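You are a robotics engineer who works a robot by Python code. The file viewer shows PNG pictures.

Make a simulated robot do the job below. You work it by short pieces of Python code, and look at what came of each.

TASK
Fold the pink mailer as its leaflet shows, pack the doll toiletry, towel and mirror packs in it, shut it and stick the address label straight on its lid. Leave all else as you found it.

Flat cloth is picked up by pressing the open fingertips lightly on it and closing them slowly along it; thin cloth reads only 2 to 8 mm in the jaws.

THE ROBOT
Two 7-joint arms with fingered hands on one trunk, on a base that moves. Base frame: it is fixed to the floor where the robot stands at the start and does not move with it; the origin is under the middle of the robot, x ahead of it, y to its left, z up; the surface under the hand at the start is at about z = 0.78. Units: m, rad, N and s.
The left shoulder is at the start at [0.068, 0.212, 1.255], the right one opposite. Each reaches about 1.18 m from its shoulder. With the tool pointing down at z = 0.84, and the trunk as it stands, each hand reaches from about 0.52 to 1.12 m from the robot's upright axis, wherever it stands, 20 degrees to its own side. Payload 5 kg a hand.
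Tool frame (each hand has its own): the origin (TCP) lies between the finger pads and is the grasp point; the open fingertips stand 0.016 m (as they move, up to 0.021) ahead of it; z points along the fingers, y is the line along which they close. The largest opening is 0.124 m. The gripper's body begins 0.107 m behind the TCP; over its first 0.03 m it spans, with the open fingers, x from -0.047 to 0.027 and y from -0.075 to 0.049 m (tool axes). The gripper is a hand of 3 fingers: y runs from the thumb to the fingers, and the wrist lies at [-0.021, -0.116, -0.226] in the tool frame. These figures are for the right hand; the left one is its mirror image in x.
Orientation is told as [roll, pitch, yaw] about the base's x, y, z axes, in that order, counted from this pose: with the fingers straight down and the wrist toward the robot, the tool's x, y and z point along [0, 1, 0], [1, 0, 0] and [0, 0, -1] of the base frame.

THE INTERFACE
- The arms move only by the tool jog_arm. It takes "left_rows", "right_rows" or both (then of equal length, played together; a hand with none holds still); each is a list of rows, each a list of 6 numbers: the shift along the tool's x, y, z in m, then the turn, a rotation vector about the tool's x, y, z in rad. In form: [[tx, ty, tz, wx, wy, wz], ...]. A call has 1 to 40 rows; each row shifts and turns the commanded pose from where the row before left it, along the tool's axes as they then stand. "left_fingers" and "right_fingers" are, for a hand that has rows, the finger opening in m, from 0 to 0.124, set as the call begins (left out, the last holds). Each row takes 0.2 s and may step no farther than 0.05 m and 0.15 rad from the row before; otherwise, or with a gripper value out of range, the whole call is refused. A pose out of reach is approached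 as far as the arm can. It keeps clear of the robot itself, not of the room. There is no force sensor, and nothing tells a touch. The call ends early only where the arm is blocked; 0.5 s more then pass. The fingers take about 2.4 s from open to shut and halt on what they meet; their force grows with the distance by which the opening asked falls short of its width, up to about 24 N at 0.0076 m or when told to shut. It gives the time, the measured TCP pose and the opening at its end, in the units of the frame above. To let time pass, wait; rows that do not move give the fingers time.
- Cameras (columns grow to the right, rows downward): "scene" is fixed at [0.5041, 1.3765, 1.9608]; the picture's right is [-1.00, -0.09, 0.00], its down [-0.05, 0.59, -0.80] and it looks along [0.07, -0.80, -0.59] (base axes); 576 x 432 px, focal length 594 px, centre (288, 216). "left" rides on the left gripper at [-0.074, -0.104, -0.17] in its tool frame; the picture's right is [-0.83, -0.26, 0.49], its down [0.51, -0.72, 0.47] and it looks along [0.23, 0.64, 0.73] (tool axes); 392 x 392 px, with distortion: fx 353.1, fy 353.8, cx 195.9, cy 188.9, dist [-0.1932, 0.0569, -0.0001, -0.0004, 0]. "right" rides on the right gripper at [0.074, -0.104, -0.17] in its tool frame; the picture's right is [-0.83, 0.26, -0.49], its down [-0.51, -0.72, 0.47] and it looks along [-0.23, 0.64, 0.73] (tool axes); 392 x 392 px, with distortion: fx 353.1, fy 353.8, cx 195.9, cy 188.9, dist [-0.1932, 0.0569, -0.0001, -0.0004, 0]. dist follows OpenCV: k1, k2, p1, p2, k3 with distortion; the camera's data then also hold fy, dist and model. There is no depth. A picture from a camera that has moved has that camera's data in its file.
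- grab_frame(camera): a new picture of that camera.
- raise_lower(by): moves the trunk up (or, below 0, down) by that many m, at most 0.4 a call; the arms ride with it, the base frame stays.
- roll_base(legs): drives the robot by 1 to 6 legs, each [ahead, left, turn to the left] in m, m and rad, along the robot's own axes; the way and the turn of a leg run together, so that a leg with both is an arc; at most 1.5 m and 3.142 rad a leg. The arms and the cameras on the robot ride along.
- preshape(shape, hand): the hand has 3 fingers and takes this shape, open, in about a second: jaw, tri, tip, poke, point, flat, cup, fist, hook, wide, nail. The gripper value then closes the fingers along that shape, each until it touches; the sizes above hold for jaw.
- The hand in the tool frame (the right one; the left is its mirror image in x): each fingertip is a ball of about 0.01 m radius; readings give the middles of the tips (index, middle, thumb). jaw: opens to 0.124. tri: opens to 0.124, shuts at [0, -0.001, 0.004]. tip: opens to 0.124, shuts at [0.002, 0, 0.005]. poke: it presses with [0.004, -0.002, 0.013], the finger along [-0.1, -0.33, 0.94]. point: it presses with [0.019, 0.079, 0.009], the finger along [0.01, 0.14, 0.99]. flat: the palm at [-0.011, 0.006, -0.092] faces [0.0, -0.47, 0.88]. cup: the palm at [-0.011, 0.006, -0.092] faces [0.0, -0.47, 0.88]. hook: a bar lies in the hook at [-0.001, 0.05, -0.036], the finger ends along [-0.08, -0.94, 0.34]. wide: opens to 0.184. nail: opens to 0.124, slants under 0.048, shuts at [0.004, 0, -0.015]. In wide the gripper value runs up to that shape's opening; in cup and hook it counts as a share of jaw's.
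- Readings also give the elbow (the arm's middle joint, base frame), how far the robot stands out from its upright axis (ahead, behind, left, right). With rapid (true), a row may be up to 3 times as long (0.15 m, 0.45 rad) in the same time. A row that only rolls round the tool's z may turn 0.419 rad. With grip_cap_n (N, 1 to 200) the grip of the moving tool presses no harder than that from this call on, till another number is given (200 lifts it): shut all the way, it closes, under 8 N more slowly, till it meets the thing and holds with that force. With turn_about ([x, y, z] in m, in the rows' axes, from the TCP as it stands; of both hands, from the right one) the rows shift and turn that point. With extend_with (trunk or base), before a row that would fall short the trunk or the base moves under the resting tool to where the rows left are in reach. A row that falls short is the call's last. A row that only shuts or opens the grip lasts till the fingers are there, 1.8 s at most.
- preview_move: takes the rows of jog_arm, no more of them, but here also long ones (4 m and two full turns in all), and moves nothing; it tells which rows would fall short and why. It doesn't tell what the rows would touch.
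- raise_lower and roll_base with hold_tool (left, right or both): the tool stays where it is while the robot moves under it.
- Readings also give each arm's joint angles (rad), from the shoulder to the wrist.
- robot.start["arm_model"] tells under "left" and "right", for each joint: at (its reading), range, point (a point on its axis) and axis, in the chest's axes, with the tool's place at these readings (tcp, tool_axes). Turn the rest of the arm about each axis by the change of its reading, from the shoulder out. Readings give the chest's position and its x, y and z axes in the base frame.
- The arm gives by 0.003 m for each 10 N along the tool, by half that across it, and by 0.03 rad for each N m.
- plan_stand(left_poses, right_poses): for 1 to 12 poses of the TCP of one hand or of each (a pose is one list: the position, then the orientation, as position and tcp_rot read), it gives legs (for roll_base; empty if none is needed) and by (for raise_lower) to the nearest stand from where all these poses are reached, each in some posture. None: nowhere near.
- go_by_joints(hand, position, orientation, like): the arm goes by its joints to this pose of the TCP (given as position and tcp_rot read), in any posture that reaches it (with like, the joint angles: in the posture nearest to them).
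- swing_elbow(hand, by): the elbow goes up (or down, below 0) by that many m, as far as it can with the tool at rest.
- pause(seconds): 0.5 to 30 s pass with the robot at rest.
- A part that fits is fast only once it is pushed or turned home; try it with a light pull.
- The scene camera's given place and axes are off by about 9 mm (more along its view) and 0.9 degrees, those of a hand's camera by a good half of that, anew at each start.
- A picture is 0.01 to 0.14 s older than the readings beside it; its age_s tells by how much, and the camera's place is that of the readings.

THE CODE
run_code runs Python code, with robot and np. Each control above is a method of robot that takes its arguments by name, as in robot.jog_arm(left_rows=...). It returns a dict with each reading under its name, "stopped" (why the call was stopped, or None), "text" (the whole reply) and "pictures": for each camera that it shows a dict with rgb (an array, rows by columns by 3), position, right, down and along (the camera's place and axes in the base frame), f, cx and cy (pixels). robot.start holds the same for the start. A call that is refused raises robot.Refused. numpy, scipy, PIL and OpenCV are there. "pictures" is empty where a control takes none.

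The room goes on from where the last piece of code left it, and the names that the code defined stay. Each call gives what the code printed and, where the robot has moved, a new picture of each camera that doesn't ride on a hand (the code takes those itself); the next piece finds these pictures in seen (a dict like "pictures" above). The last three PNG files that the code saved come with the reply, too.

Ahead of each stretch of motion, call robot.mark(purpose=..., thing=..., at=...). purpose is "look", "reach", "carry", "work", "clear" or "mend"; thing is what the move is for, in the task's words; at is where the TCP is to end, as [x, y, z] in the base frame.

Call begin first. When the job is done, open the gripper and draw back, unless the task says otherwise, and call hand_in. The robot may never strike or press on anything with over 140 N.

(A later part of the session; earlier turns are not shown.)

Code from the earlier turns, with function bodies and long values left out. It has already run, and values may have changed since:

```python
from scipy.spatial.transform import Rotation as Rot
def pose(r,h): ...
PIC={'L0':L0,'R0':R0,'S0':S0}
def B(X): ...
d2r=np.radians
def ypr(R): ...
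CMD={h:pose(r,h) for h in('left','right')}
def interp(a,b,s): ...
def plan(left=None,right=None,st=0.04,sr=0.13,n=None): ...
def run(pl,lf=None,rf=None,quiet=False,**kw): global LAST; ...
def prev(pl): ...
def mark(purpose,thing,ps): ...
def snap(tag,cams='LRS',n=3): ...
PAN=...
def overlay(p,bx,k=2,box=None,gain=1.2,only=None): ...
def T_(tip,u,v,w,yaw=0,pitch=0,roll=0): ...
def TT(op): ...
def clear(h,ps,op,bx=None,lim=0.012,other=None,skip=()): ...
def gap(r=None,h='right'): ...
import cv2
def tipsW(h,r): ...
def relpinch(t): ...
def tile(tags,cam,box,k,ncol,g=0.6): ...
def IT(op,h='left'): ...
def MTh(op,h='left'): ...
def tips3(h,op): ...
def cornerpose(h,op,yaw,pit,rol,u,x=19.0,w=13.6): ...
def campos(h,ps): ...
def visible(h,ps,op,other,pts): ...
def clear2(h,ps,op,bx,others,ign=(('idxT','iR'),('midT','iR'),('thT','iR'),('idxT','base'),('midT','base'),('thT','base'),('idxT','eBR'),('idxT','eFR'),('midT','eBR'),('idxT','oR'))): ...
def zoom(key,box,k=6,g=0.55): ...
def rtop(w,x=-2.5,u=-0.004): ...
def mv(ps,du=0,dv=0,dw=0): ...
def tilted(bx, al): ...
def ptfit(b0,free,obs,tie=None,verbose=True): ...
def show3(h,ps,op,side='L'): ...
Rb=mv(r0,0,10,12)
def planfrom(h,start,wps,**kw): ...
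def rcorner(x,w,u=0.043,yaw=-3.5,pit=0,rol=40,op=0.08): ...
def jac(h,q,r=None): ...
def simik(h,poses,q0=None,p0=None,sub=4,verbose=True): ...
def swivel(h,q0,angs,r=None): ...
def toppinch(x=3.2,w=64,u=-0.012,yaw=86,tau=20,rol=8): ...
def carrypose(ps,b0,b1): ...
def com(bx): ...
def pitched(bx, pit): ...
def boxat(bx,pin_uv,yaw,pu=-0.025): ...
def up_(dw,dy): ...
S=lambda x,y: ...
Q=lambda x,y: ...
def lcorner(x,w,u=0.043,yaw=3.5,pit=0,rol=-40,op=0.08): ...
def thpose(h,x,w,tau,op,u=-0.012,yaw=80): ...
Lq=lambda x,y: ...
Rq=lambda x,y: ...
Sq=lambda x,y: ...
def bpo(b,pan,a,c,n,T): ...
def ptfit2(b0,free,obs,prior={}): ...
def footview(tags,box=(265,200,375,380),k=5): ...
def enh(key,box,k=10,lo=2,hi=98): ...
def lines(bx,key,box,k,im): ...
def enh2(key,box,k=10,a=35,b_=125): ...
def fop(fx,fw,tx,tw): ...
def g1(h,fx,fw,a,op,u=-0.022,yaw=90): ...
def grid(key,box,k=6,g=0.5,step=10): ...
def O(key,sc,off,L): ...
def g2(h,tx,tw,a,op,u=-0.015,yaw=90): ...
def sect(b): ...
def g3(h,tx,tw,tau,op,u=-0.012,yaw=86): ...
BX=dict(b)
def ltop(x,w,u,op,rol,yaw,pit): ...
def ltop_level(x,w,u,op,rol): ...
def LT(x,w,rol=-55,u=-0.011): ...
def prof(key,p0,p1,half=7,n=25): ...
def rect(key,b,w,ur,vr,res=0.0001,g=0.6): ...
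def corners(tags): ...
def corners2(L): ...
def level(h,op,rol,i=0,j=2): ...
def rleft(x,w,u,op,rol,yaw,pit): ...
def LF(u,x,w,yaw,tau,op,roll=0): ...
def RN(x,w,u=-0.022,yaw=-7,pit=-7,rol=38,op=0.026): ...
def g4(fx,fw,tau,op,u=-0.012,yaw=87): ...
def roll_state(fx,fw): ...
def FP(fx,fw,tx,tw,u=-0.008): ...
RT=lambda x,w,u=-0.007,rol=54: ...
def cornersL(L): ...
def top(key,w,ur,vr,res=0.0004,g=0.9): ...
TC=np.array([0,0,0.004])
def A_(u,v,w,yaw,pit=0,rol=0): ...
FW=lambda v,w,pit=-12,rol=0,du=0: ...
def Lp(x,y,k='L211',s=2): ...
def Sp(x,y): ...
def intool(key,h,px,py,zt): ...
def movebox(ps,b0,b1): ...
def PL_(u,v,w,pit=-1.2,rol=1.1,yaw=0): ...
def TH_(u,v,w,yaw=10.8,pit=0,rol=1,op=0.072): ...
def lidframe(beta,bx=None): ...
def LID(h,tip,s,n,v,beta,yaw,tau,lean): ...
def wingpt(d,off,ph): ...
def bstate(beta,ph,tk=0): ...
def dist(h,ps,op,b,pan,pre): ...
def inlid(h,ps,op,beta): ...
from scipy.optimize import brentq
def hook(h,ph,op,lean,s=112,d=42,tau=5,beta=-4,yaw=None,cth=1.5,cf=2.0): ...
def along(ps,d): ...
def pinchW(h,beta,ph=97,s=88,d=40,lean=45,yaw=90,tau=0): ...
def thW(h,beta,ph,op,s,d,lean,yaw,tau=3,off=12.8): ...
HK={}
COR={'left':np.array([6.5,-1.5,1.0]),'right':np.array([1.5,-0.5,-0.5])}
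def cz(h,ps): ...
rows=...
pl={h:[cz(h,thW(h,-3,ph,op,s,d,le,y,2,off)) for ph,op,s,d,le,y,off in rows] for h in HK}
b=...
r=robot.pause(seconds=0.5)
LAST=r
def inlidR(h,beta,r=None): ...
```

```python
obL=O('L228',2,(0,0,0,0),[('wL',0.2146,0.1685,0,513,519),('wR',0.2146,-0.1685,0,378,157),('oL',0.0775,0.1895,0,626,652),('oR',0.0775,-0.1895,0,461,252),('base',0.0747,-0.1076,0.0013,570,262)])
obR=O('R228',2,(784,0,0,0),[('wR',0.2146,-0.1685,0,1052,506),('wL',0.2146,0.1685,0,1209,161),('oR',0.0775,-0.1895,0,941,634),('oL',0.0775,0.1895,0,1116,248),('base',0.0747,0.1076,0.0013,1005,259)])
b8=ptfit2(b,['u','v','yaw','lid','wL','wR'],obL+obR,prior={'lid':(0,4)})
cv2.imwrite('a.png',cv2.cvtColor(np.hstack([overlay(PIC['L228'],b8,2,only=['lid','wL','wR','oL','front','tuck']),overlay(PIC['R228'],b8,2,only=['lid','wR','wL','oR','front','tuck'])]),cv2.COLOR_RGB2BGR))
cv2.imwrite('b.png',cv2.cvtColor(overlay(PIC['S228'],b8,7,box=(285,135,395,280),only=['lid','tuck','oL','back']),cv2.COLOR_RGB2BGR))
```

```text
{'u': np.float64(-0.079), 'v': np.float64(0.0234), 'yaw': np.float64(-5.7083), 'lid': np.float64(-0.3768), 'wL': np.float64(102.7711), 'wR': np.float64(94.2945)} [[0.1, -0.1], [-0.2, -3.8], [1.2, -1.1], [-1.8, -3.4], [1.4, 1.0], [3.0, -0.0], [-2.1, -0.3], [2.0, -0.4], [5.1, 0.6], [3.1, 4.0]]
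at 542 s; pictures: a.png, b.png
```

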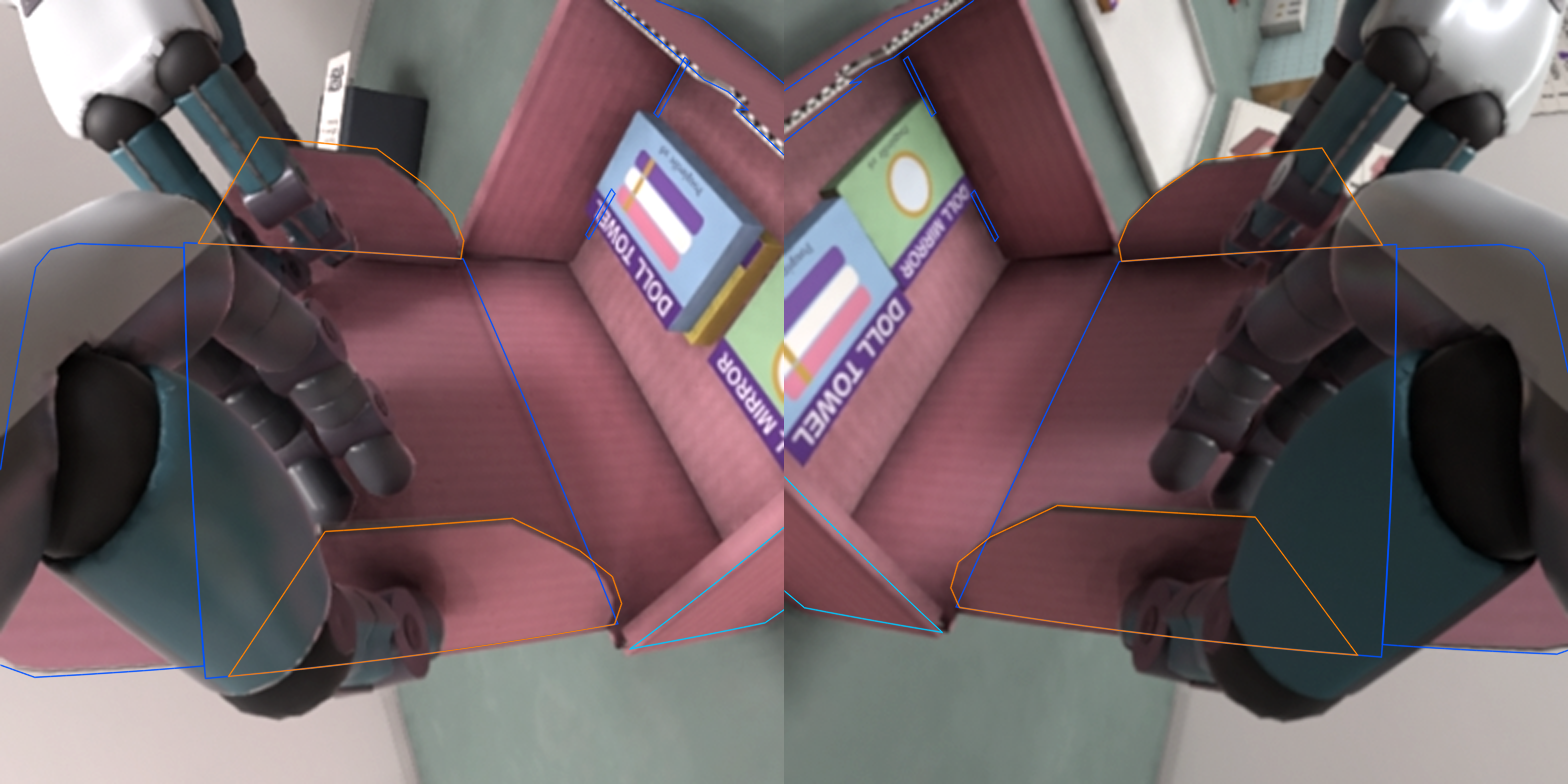

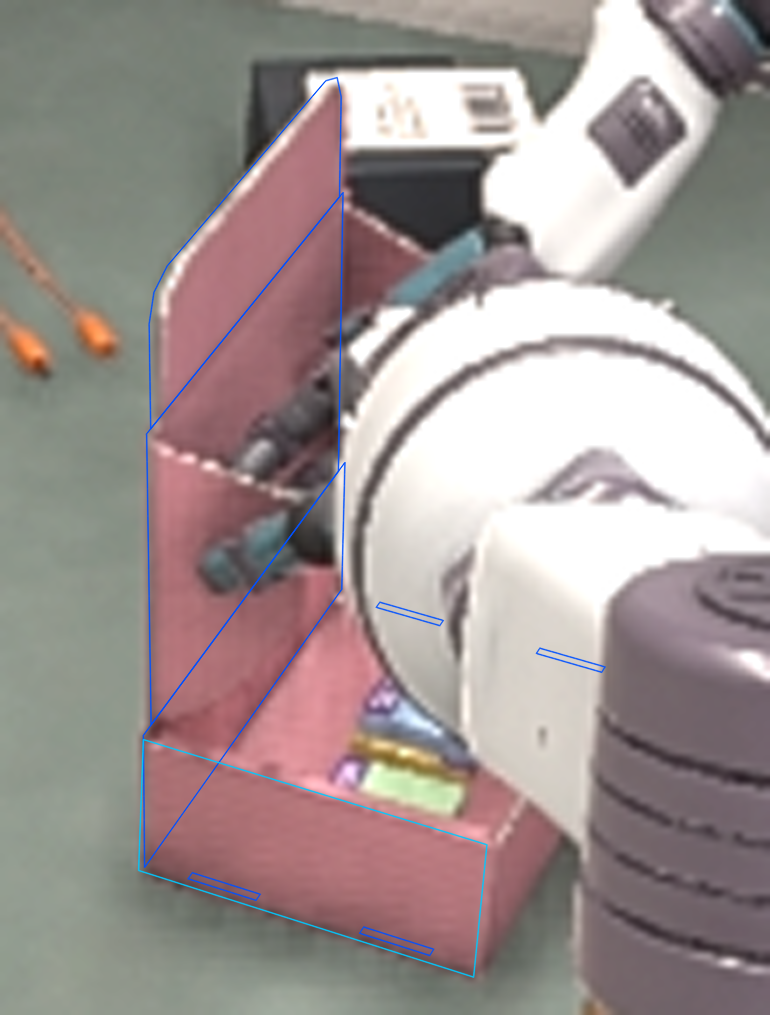

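```python
BX.update({k:b8[k] for k in('u','v','yaw')})
COR={'left':np.array([5.0,-0.5,-1.0]),'right':np.array([2.5,-1.0,-0.5])}
PW={h:cz(h,pinchW(h,-2.5,ph=98,s=88,d=38,lean=45,yaw=93)) for h in HK}
pl={h:[interp(CMD[h],PW[h],s) for s in (0.15,0.35,0.55,0.75,0.9,1,1)] for h in HK}
low={h:[cz(h,pinchW(h,be,ph=98,s=88,d=38,lean=45,yaw=93)) for be in (2,7,12,17,22,27,32)] for h in HK}
print(clear('left',low['left'][-1],0.003,bx=bstate(32,98),lim=0.02),'|',clear('right',low['right'][-1],0.003,bx=bstate(32,98),lim=0.02))
if 'every row' in prev({h:pl[h]+low[h] for h in HK})['text']:
    r=run(pl,lf=0.0,rf=0.0,grip_cap_n=8)
    for h in HK: print(h,r[h+'_opening'],gap(h=h),inlidR(h,-2.5))
    snap('229')
    b=bstate(-2.5,98)
    cv2.imwrite('a.png',cv2.cvtColor(np.hstack([overlay(PIC['L229'],b,2,only=['lid','wL','wR','oL']),overlay(PIC['R229'],b,2,only=['lid','wR','wL','oR'])]),cv2.COLOR_RGB2BGR))
```

```text
thT-wL:-0 midT-lid:12 | idxT-wR:-2 midT-lid:13
every row is in reach
left fingertips at the last pose, as now bent (base frame): [[0.484, -0.029, 0.9], [0.488, -0.032, 0.923], [0.504, 0.016, 0.909]]
right fingertips at the last pose, as now bent (base frame): [[0.431, -0.17, 0.899], [0.437, -0.171, 0.923], [0.417, -0.217, 0.909]]
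t 544.2 stopped None
left [-0.0248  0.1185  0.167 ] [-98.1  -0.1  42.9] err mm [-2.6  1.   0.8] deg 0.7 open 0.0074 elbow [-0.32  0.61  0.54] q [2.199, 0.45, -2.08, 1.735, 0.906, -0.255, -0.12]
   tips [[-0.0292, 0.1156, 0.1592], [-0.0124, 0.1103, 0.1749], [-0.0222, 0.1346, 0.1652]]
right [-0.0451 -0.0802  0.1653] [ 87.2  -0.3 -42.7] err mm [-0.6  1.2 -1.4] deg 0.3 open 0.0091 elbow [-0.5  -0.39  0.59] q [-0.557, 2.133, 0.52, 1.866, -0.054, 0.093, 0.717]
   tips [[-0.0482, -0.0755, 0.1579], [-0.0317, -0.078, 0.1739], [-0.0455, -0.0992, 0.1636]]
EXTRA ["left joints allow a turn about the tool's z of: [0.175, -3.665]", "right joints allow a turn about the tool's z of: [2.967, -3.84]"]
left 0.0074 -0.0012 [[83.0, 42.0, 97.0], [99.0, 25.0, 93.0], [89.0, 37.0, 116.0]]
right 0.0091 0.0025 [[81.0, 42.0, 95.0], [98.0, 26.0, 96.0], [87.0, 37.0, 119.0]]
at 545 s; pictures: scene, a.png
```

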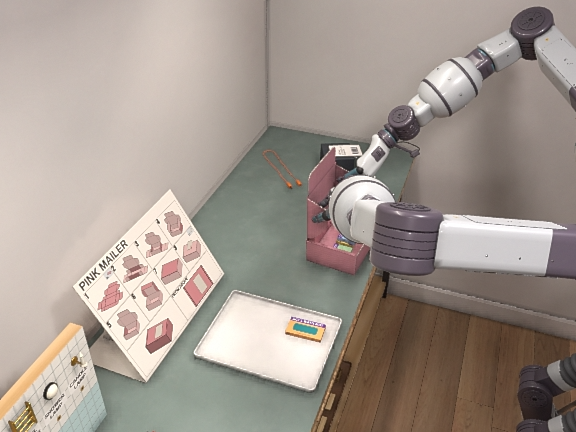

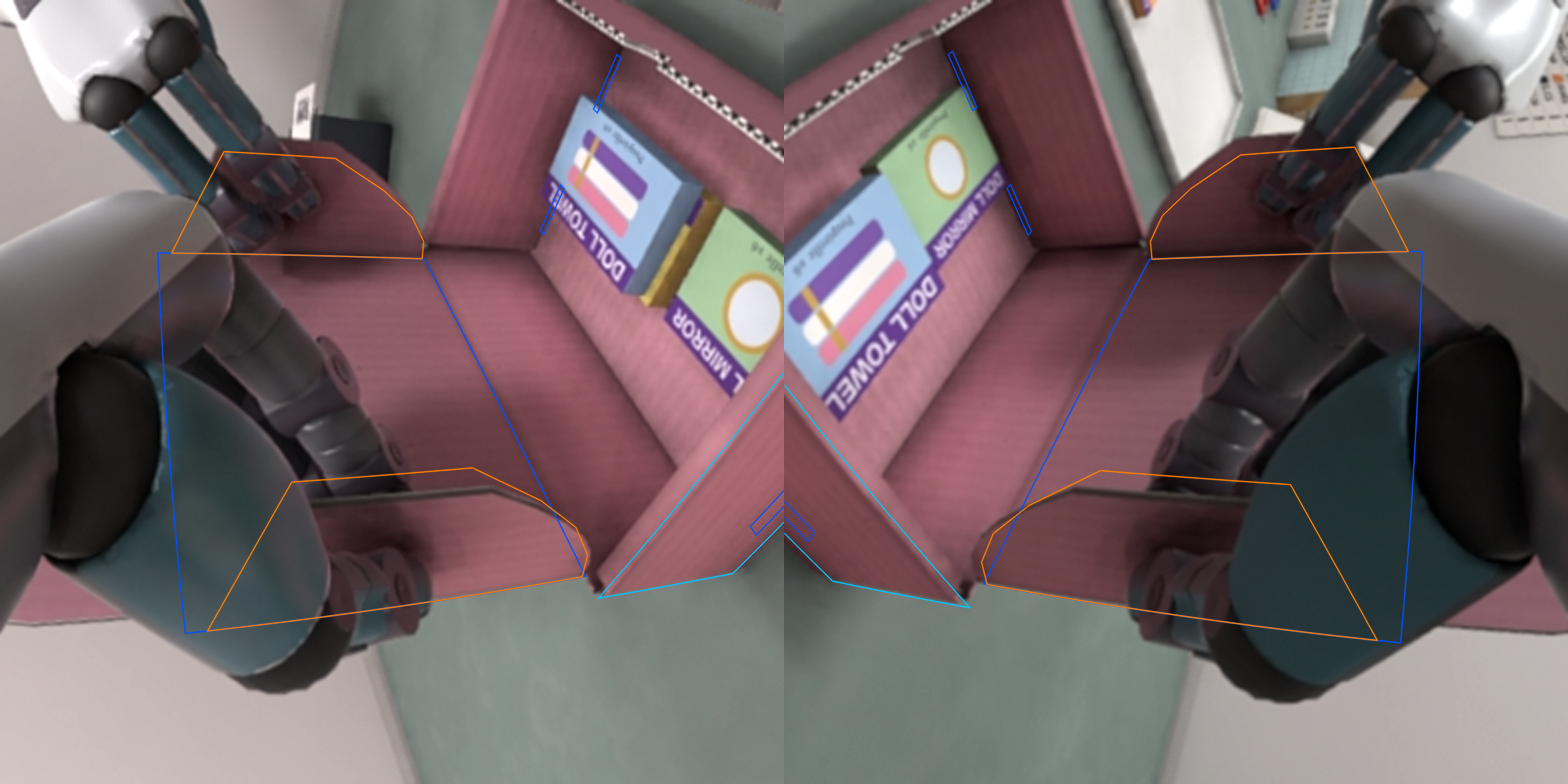

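```python
obL=O('L229',2,(0,0,0,0),[('wL',0.2146,0.1685,0,490,490),('wR',0.2146,-0.1685,0,342,143),('oL',0.0775,0.1895,0,603,597),('oR',0.0775,-0.1895,0,425,240),('base',0.0747,-0.1076,0.0013,531,249)])
obR=O('R229',2,(784,0,0,0),[('wR',0.2146,-0.1685,0,1073,490),('wL',0.2146,0.1685,0,1231,141),('oR',0.0775,-0.1895,0,959,598),('oL',0.0775,0.1895,0,1144,238),('base',0.0747,0.1076,0.0013,1035,248)])
b9=ptfit2(b,['u','v','yaw','lid','wL','wR'],obL+obR,prior={'lid':(0,4)})
BX.update({k:b9[k] for k in('u','v','yaw')})
def tilt(ps,db):
    o,es,en,ev=lidframe(0); Q=Rot.from_rotvec(-ev*d2r(db)).as_matrix(); return (o+Q@(ps[0]-o),Q@ps[1])
# rotate about the hinge using the hands' true places: take the position bias out and add it back
BI={h:CMD[h][0]-pose(LAST,h)[0] for h in HK}
def tiltC(h,ps,db): p=tilt((ps[0]-BI[h],ps[1]),db); return (p[0]+BI[h],p[1])
IN={'left':mv(CMD['left'],0,-6,0),'right':mv(CMD['right'],0,6,0)}
pl={h:[IN[h]]+[tiltC(h,IN[h],d) for d in (4,9,14,19)] for h in HK}
if 'every row' in prev(pl)['text']:
    mark('work','pink mailer: lower the lid with the wings inside',pl['left'][-1])
    r=run(pl)
    be=b9['lid']+BX['back']-90+19; print(be)
    for h in HK: print(h,r[h+'_opening'],gap(h=h),inlidR(h,be))
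    snap('230')
    b=bstate(be,97)
    cv2.imwrite('a.png',cv2.cvtColor(np.hstack([overlay(PIC['L230'],b,2,only=['lid','wL','wR','oL']),overlay(PIC['R230'],b,2,only=['lid','wR','wL','oR'])]),cv2.COLOR_RGB2BGR))
    cv2.imwrite('b.png',cv2.cvtColor(overlay(PIC['S230'],b,7,box=(285,135,395,280),only=['lid','tuck','oL','back']),cv2.COLOR_RGB2BGR))
```

```text
{'u': np.float64(-0.084), 'v': np.float64(0.0256), 'yaw': np.float64(-6.5022), 'lid': np.float64(-0.2423), 'wL': np.float64(89.5368), 'wR': np.float64(85.2914)} [[0.9, -1.0], [-4.0, -4.3], [-0.5, -0.6], [-1.5, -1.0], [1.9, 1.4], [1.2, -0.0], [6.2, -1.9], [2.9, -0.4], [5.6, 1.9], [3.0, 3.8]]
every row is in reach
left fingertips at the last pose, as now bent (base frame): [[0.502, -0.02, 0.923], [0.513, -0.026, 0.943], [0.513, -0.003, 0.929]]
right fingertips at the last pose, as now bent (base frame): [[0.44, -0.188, 0.923], [0.451, -0.192, 0.944], [0.437, -0.209, 0.93]]
t 546.2 stopped None
left [-0.0547  0.1147  0.1539] [-98.4   0.7  61.5] err mm [-3.6 -0.1  2.7] deg 0.3 open 0.0001 elbow [-0.36  0.67  0.38] q [1.782, 0.586, -1.712, 1.899, 0.215, -0.504, -0.045]
   tips [[-0.0552, 0.1121, 0.1434], [-0.0444, 0.1112, 0.1664], [-0.0486, 0.1309, 0.1516]]
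right [-0.0739 -0.0711  0.1523] [ 86.8   1.1 -61.5] err mm [-2.2  1.2 -0.3] deg 0.3 open 0.0 elbow [-0.56 -0.44  0.48] q [-0.993, 1.897, 0.962, 2.023, -0.443, -0.176, 0.632]
   tips [[-0.0741, -0.0679, 0.1426], [-0.0626, -0.0702, 0.1641], [-0.072, -0.0885, 0.1497]]
EXTRA ["left joints allow a turn about the tool's z of: [3.84, -4.363]", "right joints allow a turn about the tool's z of: [0.0, -0.873]"]
16.636825697540303
left 0.0001 -0.0013 [[83.0, 38.0, 89.0], [102.0, 21.0, 89.0], [90.0, 31.0, 109.0]]
right 0.0 -0.0004 [[82.0, 36.0, 92.0], [99.0, 19.0, 93.0], [87.0, 30.0, 112.0]]
at 546 s; pictures: scene, a.png, b.png
```

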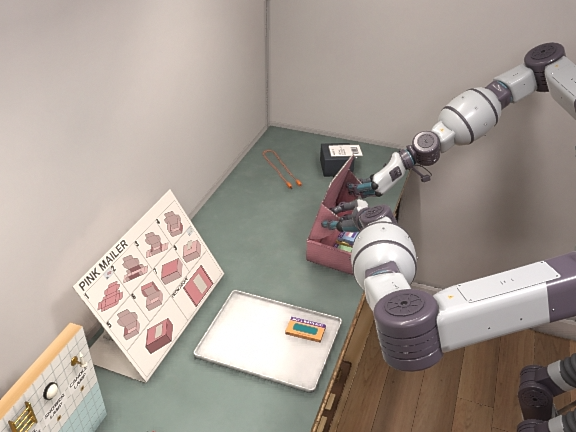

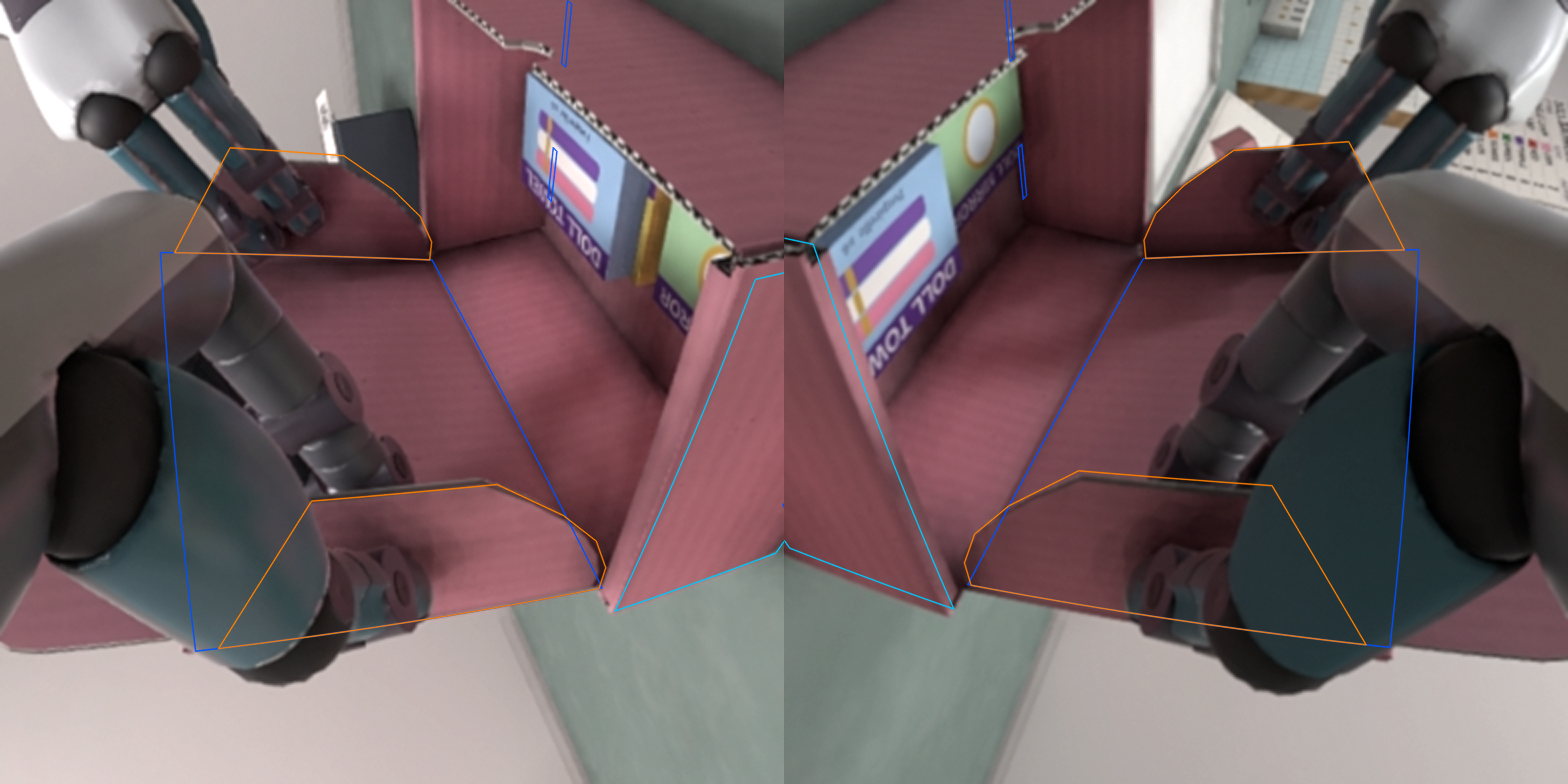

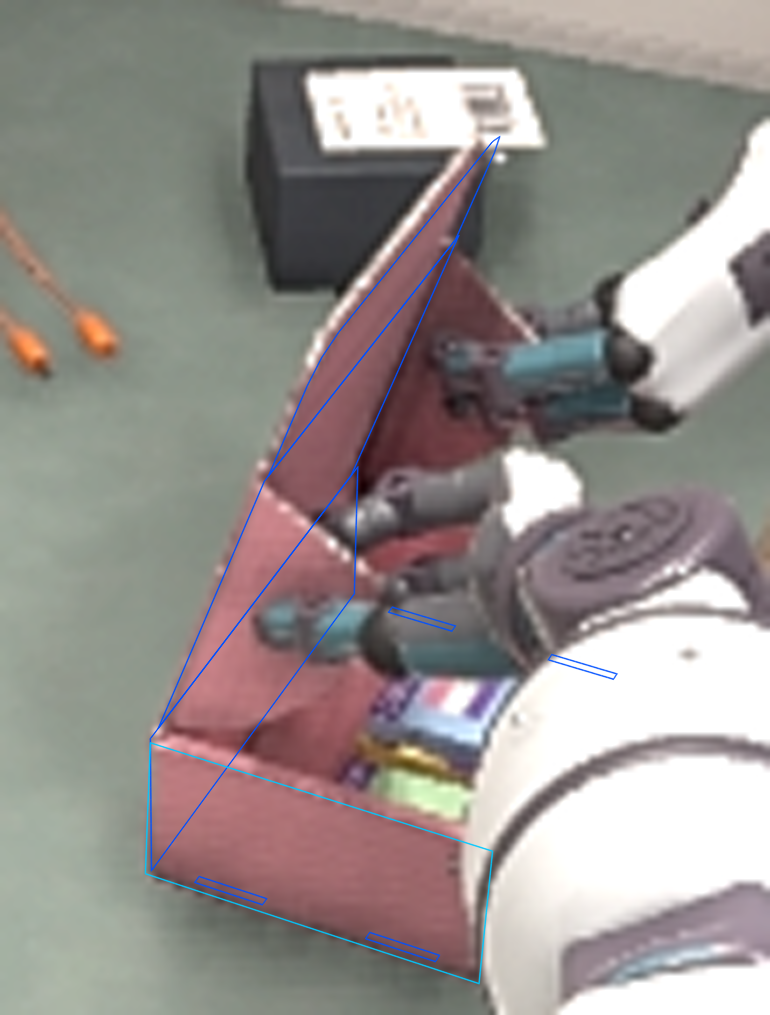

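```python
IN2={h:mv(IN[h],1,0,-2.5) for h in HK}
pl={h:[tiltC(h,IN2[h],d) for d in (24,29,34,38)] for h in HK}
be=-2.4+38
print(clear('left',pl['left'][-1],0.003,bx=bstate(be,98),lim=0.025),'|',clear('right',pl['right'][-1],0.003,bx=bstate(be,98),lim=0.025))
if 'every row' in prev(pl)['text']:
    r=run(pl)
    for h in HK: print(h,r[h+'_opening'],gap(h=h),inlidR(h,be))
    snap('231')
    b=bstate(be,96)
    cv2.imwrite('a.png',cv2.cvtColor(np.hstack([overlay(PIC['L231'],b,2,only=['lid','wL','wR','oL']),overlay(PIC['R231'],b,2,only=['lid','wR','wL','oR'])]),cv2.COLOR_RGB2BGR))
    cv2.imwrite('b.png',cv2.cvtColor(overlay(PIC['S231'],b,7,box=(285,135,415,280),only=['lid','tuck','oL','back']),cv2.COLOR_RGB2BGR))
```

```text
thT-wL:-8 midT-lid:6 | thT-wR:-5 midT-lid:4
every row is in reach
left fingertips at the last pose, as now bent (base frame): [[0.488, -0.014, 0.897], [0.491, -0.014, 0.922], [0.497, 0.004, 0.906]]
right fingertips at the last pose, as now bent (base frame): [[0.425, -0.183, 0.899], [0.428, -0.185, 0.922], [0.42, -0.202, 0.907]]
t 547.6 stopped None
left [-0.0746  0.1178  0.1288] [-97.9   1.4  80.7] err mm [-4.   0.8  2.3] deg 0.5 open 0.0002 elbow [-0.43  0.67  0.24] q [1.396, 0.609, -1.482, 1.916, -0.412, -0.497, -0.017]
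   tips [[-0.0722, 0.1147, 0.1199], [-0.0689, 0.1134, 0.1438], [-0.0688, 0.1348, 0.1286]]
right [-0.094  -0.0704  0.1275] [ 86.4   2.1 -80.7] err mm [-2.9 -0.4 -1.3] deg 0.4 open 0.0 elbow [-0.56 -0.44  0.45] q [-1.182, 1.911, 0.93, 2.03, -1.225, -0.557, 1.063]
   tips [[-0.0912, -0.068, 0.1177], [-0.0879, -0.0696, 0.1436], [-0.0913, -0.0879, 0.128]]
EXTRA ["left joints allow a turn about the tool's z of: [3.491, -4.887]", "right joints allow a turn about the tool's z of: [1.571, -3.142]"]
left 0.0002 -0.0004 [[82.0, 36.0, 90.0], [99.0, 20.0, 89.0], [88.0, 30.0, 110.0]]
right 0.0 -0.0008 [[79.0, 36.0, 94.0], [98.0, 18.0, 95.0], [86.0, 28.0, 114.0]]
at 548 s; pictures: scene, a.png, b.png
```

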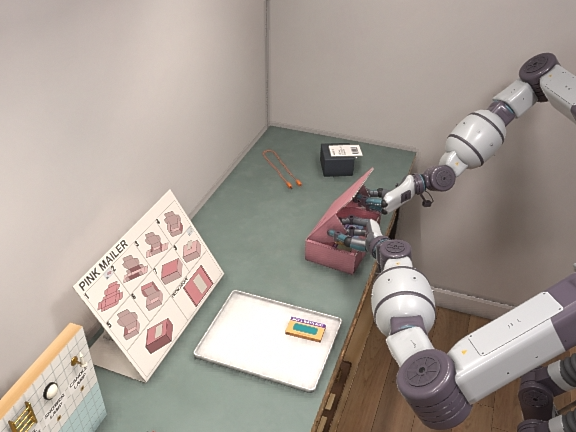

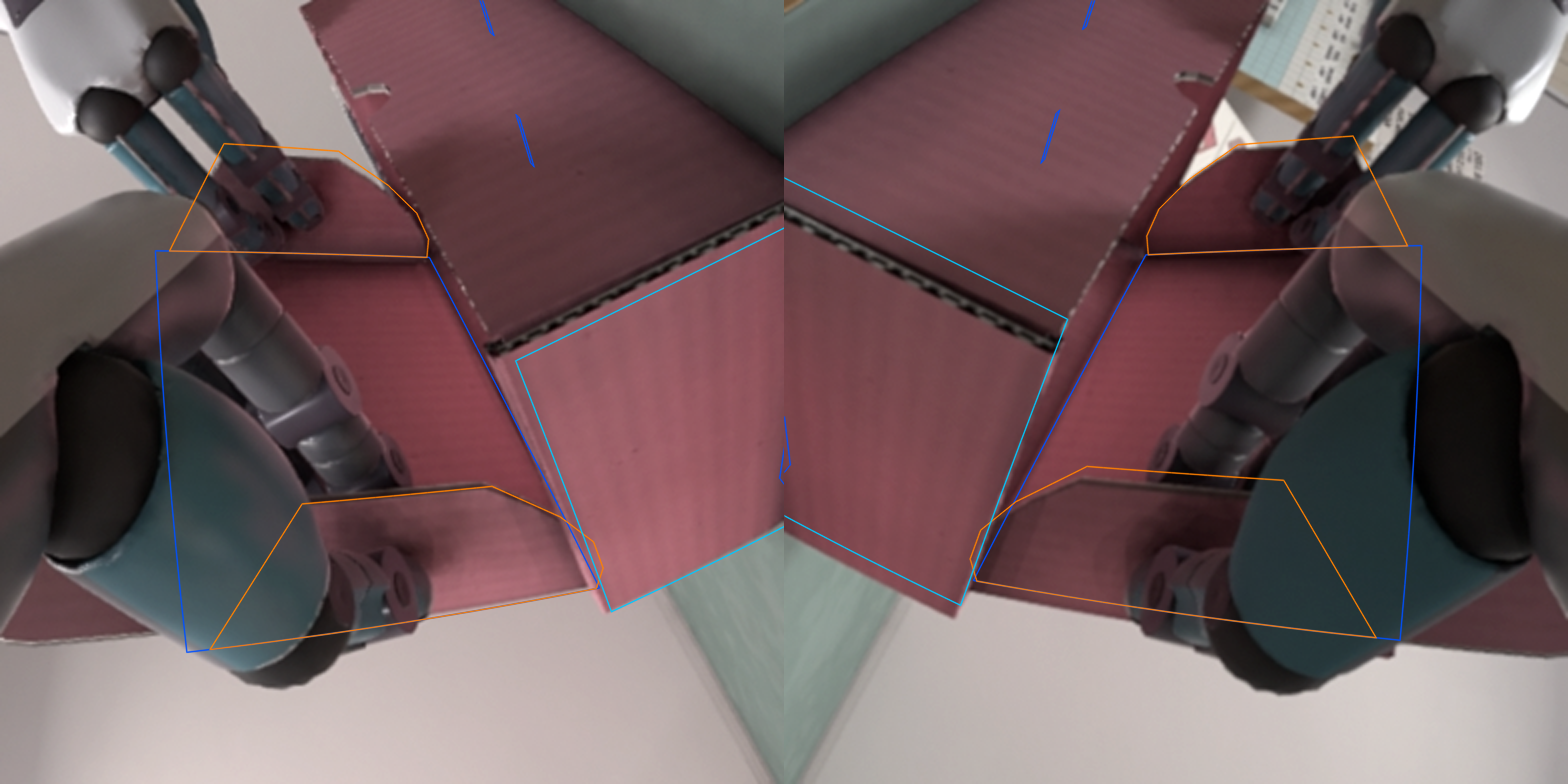

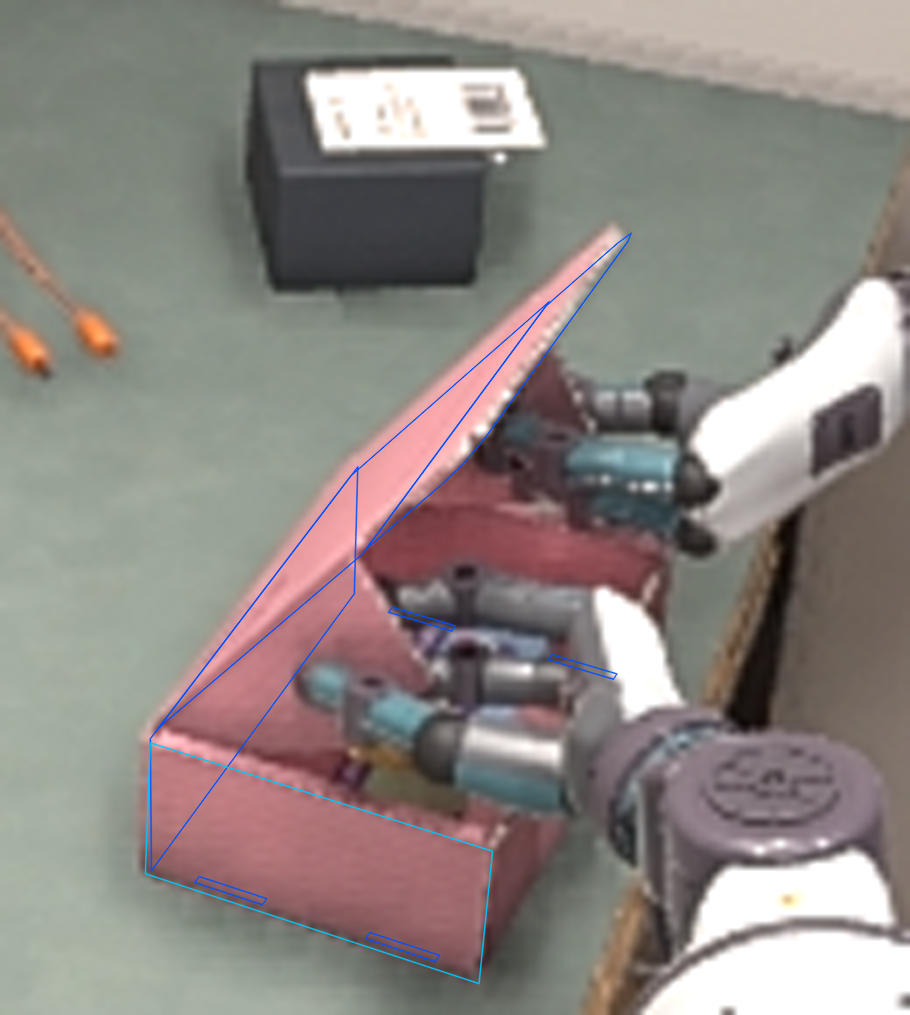

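```python
ob=O('S231',7,(0,0,285,135),[('oL',0.0775,0.116,0,142,868),('oL',-0.0775,0.116,0,478,980),('oL',0.0775,0.1895,0,143,735),('tuck',0.359,-0.096,0,618,228),('lid',0.297,0.105,0,357,548)])
ob+=O('L231',2,(0,0,0,0),[('oL',-0.0775,0.1895,0,503,352),('oL',0.0775,0.1895,0,608,614),('front',-0.1485,-0.1125,0,304,6),('wL',0.2146,0.1685,0,484,481)])
ob+=O('R231',2,(784,0,0,0),[('oR',-0.0775,-0.1895,0,1050,350),('oR',0.0775,-0.1895,0,956,618),('wR',0.2146,-0.1685,0,1080,480)])
b10=ptfit2(b,['u','v','yaw','lid','wL','wR'],ob)
BX.update({k:b10[k] for k in('u','v','yaw')}); BE=b10['lid']+BX['back']-90; print(BE)
LA=pose(LAST,'left')
for tk in (70,75,80,85,90): print(tk,round(dist('left',LA,0.002,bstate(BE,96,tk),'tuck',''),1))
def tuckpose(beta,ph,a,op,v=0.035,pit=None,off=12.5,cf=12.5):
    o,es,en,ev=lidframe(beta); p=d2r(ph); t=np.cos(p)*es+np.sin(p)*en; on=-np.cos(p)*en+np.sin(p)*es
    X=o+(148.5*es+a*t+off*on)/1000+v*ev
    def mk(pp): R=Rb(BX['yaw'],pp,0); return (X-R@TT(op),R)
    if pit is None:
        def f(pp): q=mk(pp); return -((q[0]+tips3('right',op)[:2]@q[1].T-o)@en).max()*1000-cf
        pit=brentq(f,-70,50)
    return mk(pit),pit
for be_,ph,a in ((BE,75,38),(BE,90,34),(BE+8,100,32),(55,106,32),(65,108,32),(72,104,30)):
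    ps,pit=tuckpose(be_,ph,a,0.04); print(round(be_),ph,round(pit,1),inlid('right',ps,0.04,be_),clear('right',ps,0.04,bx=bstate(be_,90,ph)))
R0=CMD['right']
T0=tuckpose(BE,0,46,0.04,pit=-4,off=26)[0]
wr=[along(R0,-30),along(R0,-66),T_(TC,-0.10,-0.11,0.20,62,-10,-50),T_(TC,-0.075,-0.08,0.275,28,-10,-20),T_(TC,-0.01,0.0,0.295,5,-6,-3),T0]
pr=plan(right=wr,st=0.04,sr=0.12)
for p in pr['right']: print(clear('right',p,0.04,bx=bstate(BE,91),other=(LA,0.002),lim=0.012),end=' | ')
simik('right',wr,sub=8); r=prev(pr)
```

```text
{'u': np.float64(-0.0816), 'v': np.float64(0.0218), 'yaw': np.float64(-5.8607), 'lid': np.float64(37.092), 'wL': np.float64(96.3264), 'wR': np.float64(97.7663)} [[0.8, 0.6], [0.7, -0.1], [1.4, 0.6], [1.0, -0.3], [0.8, 0.1], [0.8, 0.3], [-0.6, -2.9], [1.1, 0.0], [1.0, -0.4], [4.2, 1.0], [1.6, -0.3], [2.4, 0.6]]
34.97104439521597
70 7.4
75 2.8
80 -2.2
85 -6.8
90 -8.4
35 75 4.4 [[131.0, -13.0, -44.0], [131.0, -13.0, -19.0], [170.0, 33.0, -35.0]] thT-tuck:1 idxT-lid:1
35 90 3.6 [[123.0, -13.0, -44.0], [123.0, -13.0, -19.0], [161.0, 34.0, -35.0]] midT-lid:1 thT-tuck:1
43 100 -3.9 [[116.0, -12.0, -44.0], [116.0, -12.0, -19.0], [155.0, 34.0, -35.0]] idxT-lid:1 thT-tuck:1
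55 106 -16.7 [[114.0, -12.0, -44.0], [114.0, -12.0, -19.0], [152.0, 34.0, -35.0]] idxT-lid:1 thT-tuck:1
65 108 -26.8 [[112.0, -12.0, -44.0], [112.0, -12.0, -19.0], [150.0, 34.0, -35.0]] midT-lid:1 thT-tuck:1
72 104 -30.7 [[113.0, -13.0, -44.0], [113.0, -13.0, -19.0], [153.0, 32.0, -35.0]] thT-tuck:1 idxT-lid:1 thT-front:4
thT-wR:9 |  |  |  |  |  |  |  |  |  | midT-tuck:4 | midT-tuck:2 | idxT-tuck:7 |  |  |  |  |  |  |  | 0 [ 87.   2. -80.] [-1.18  1.86  0.92  2.1  -1.2  -0.55  1.  ] dq 0.07 elbow [-0.58 -0.45  0.45] wrist [-0.35 -0.17  0.2 ]
1 [ 87.   2. -80.] [-1.18  1.8   0.9   2.18 -1.18 -0.56  0.93] dq 0.08 elbow [-0.6  -0.46  0.45] wrist [-0.38 -0.17  0.2 ]
2 [ 56. -10. -50.] [-1.18  1.73  1.21  2.44  0.   -0.81  0.57] dq 1.19 elbow [-0.63 -0.47  0.46] wrist [-0.41 -0.11  0.34]
3 [ 22. -10. -20.] [-1.18  1.91  1.61  2.35  0.72 -1.22  0.81] dq 0.72 elbow [-0.55 -0.44  0.47] wrist [-0.33 -0.05  0.47]
4 [-1. -6. -3.] [-1.18  2.17  1.71  2.1   0.88 -1.41  1.18] dq 0.37 elbow [-0.45 -0.37  0.47] wrist [-0.23  0.02  0.51]
5 [-6. -4.  0.] [-1.18  2.26  1.61  2.    0.85 -1.37  1.31] dq 0.13 elbow [-0.41 -0.34  0.46] wrist [-0.2   0.05  0.47]
every row is in reach
right fingertips at the last pose, as now bent (base frame): [[0.49, -0.065, 1.03], [0.48, -0.088, 1.03], [0.468, -0.067, 1.029]]
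at 548 s; pictures: scene
```

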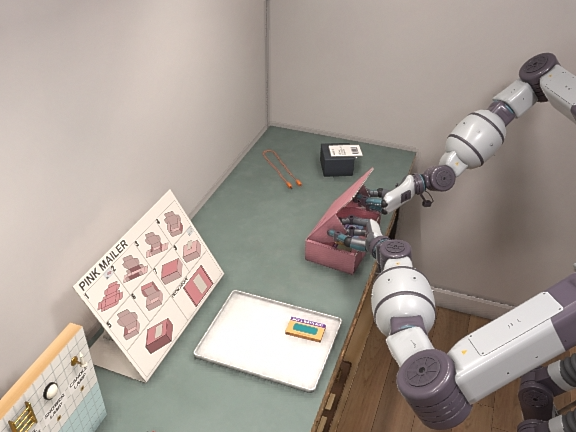

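```python
wr=[along(R0,-30),along(R0,-66),T_(TC,-0.09,-0.15,0.20,62,-10,-50),T_(TC,-0.06,-0.135,0.285,30,-10,-22),T_(TC,-0.005,-0.02,0.298,6,-6,-4),T0]
pr=plan(right=wr,st=0.04,sr=0.12); pr['right']=[R0,R0]+pr['right']
for p in pr['right']: print(clear('right',p,0.04,bx=bstate(BE,91),other=(LA,0.002),lim=0.012),end=' | ')
pr['left']=[CMD['left']]*len(pr['right'])
if 'every row' in prev(pr)['text']:
    mark('reach','pink mailer: tuck flap',T0)
    r=run(pr,rf=0.04)
    print(inlidR('right',BE),inlidR('left',BE))
    snap('232')
    b=bstate(BE,92)
    cv2.imwrite('a.png',cv2.cvtColor(np.hstack([overlay(PIC['L232'],b,2,only=['lid','wL','wR','oL']),overlay(PIC['R232'],b,2,only=['lid','tuck','oL','oR','front'])]),cv2.COLOR_RGB2BGR))
    cv2.imwrite('b.png',cv2.cvtColor(overlay(PIC['S232'],b,7,box=(285,135,415,280),only=['lid','tuck','oL','back']),cv2.COLOR_RGB2BGR))
```

```text
thT-wR:7 midT-lid:10 | thT-wR:7 midT-lid:10 | thT-wR:9 |  |  |  |  |  |  |  |  |  | idxT-tuck:11 |  |  |  |  |  |  |  |  |  | every row is in reach
left fingertips at the last pose, as now bent (base frame): [[0.488, -0.013, 0.898], [0.491, -0.015, 0.922], [0.496, 0.005, 0.907]]
right fingertips at the last pose, as now bent (base frame): [[0.49, -0.065, 1.03], [0.48, -0.088, 1.03], [0.469, -0.067, 1.029]]
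t 553.8 stopped None
right [-0.0589  0.0543  0.2548] [-6.3 -3.8  0.1] err mm [ 0.5 -0.4  0.2] deg 0.5 open 0.0413 elbow [-0.41 -0.31  0.62] q [-0.675, 2.365, 0.984, 1.988, 1.0, -1.07, 1.548]
   tips [[-0.0279, 0.0601, 0.2514], [-0.0305, 0.035, 0.2519], [-0.0895, 0.0584, 0.248]]
left [-0.0747  0.1165  0.1286] [-98.1   1.4  80.7] err mm [-4.1 -0.5  2.1] deg 0.4 open 0.0 elbow [-0.43  0.67  0.24] q [1.398, 0.607, -1.482, 1.916, -0.412, -0.497, -0.019]
   tips [[-0.0723, 0.1134, 0.1197], [-0.0683, 0.1109, 0.1433], [-0.069, 0.132, 0.1272]]
EXTRA ["left joints allow a turn about the tool's z of: [3.491, -4.887]", "right joints allow a turn about the tool's z of: [1.222, -2.793]"]
[[162.0, -77.0, -44.0], [162.0, -78.0, -18.0], [194.0, -25.0, -36.0]] [[82.0, 39.0, 92.0], [99.0, 22.0, 90.0], [87.0, 33.0, 111.0]]
at 554 s; pictures: scene, a.png, b.png
```

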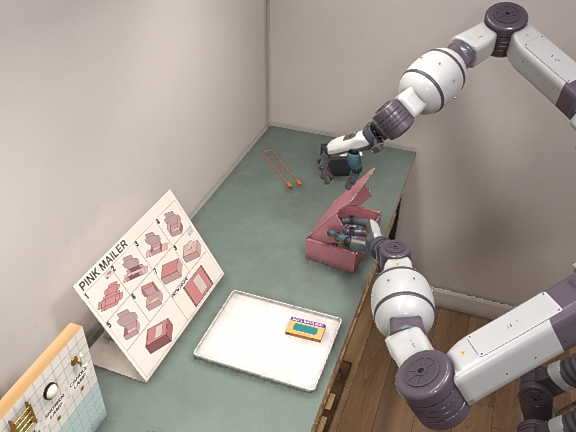

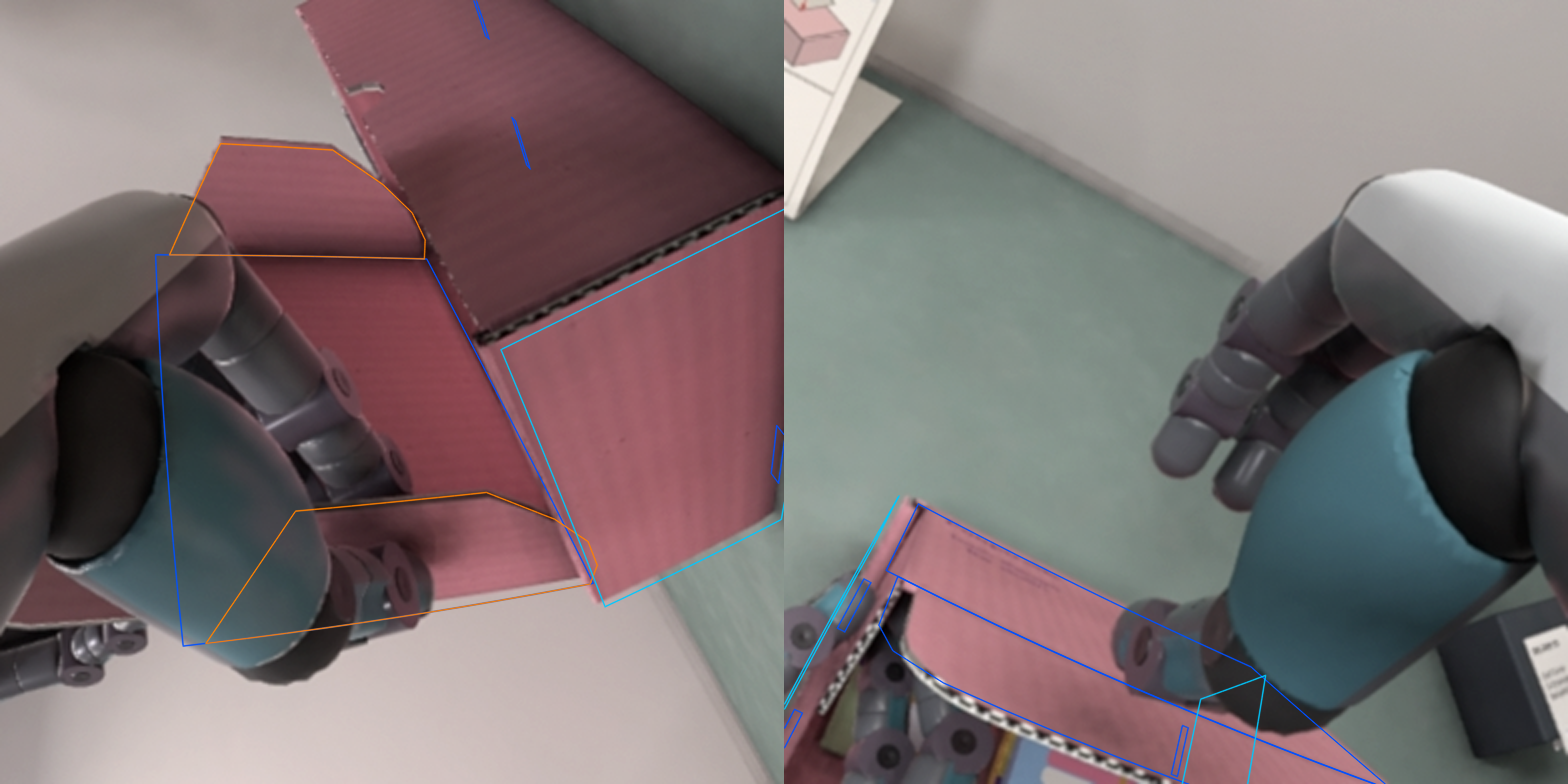

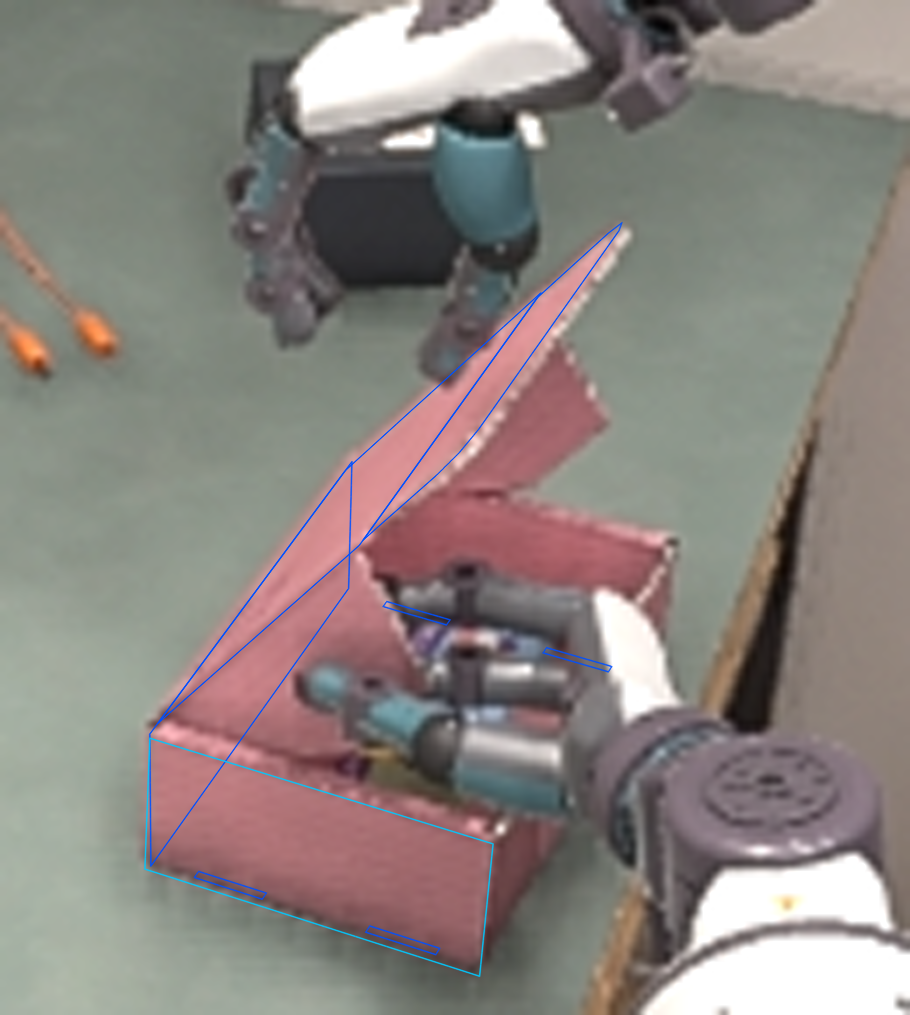

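```python
import inspect
snap('233')
bx=bstate(BE,96,0)
a=overlay(PIC['S233'],bx,4,box=(230,170,420,330),only=[n for n in PAN if n in('lid','tuck','front','back','oL','oR','wL','wR')])
b=zoom('S233',(230,170,420,330),4,0.9)
cv2.imwrite('a.png',cv2.cvtColor(np.hstack([a,b]),cv2.COLOR_RGB2BGR))
im=np.hstack([zoom('L233',(0,0,392,392),2,0.8),zoom('R233',(0,0,392,392),2,0.8)])
cv2.imwrite('b.png',cv2.cvtColor(im,cv2.COLOR_RGB2BGR))
cv2.imwrite('c.png',cv2.cvtColor(zoom('S233',(0,0,576,432),2,0.9),cv2.COLOR_RGB2BGR))
print(list(PAN.keys()))
print(inlidR('left',BE),inlidR('right',BE),gap(h='left'),gap())
print(ypr(CMD['left'][1]),ypr(CMD['right'][1]),B(CMD['left'][0]),B(CMD['right'][0]))
```

```text
['base', 'front', 'back', 'lid', 'tuck', 'eFL', 'eBL', 'wL', 'oL', 'bL', 'iL', 'eFR', 'eBR', 'wR', 'oR', 'bR', 'iR']
[[82.0, 39.0, 92.0], [99.0, 22.0, 90.0], [87.0, 33.0, 111.0]] [[162.0, -77.0, -44.0], [162.0, -78.0, -18.0], [194.0, -25.0, -36.0]] -0.0019 0.0401
[-98.3192   1.2531  80.481 ] [-5.8607 -4.     -0.    ] [-0.0706  0.117   0.1265] [-0.0594  0.0547  0.2546]
at 554 s; pictures: a.png, b.png, c.png
```

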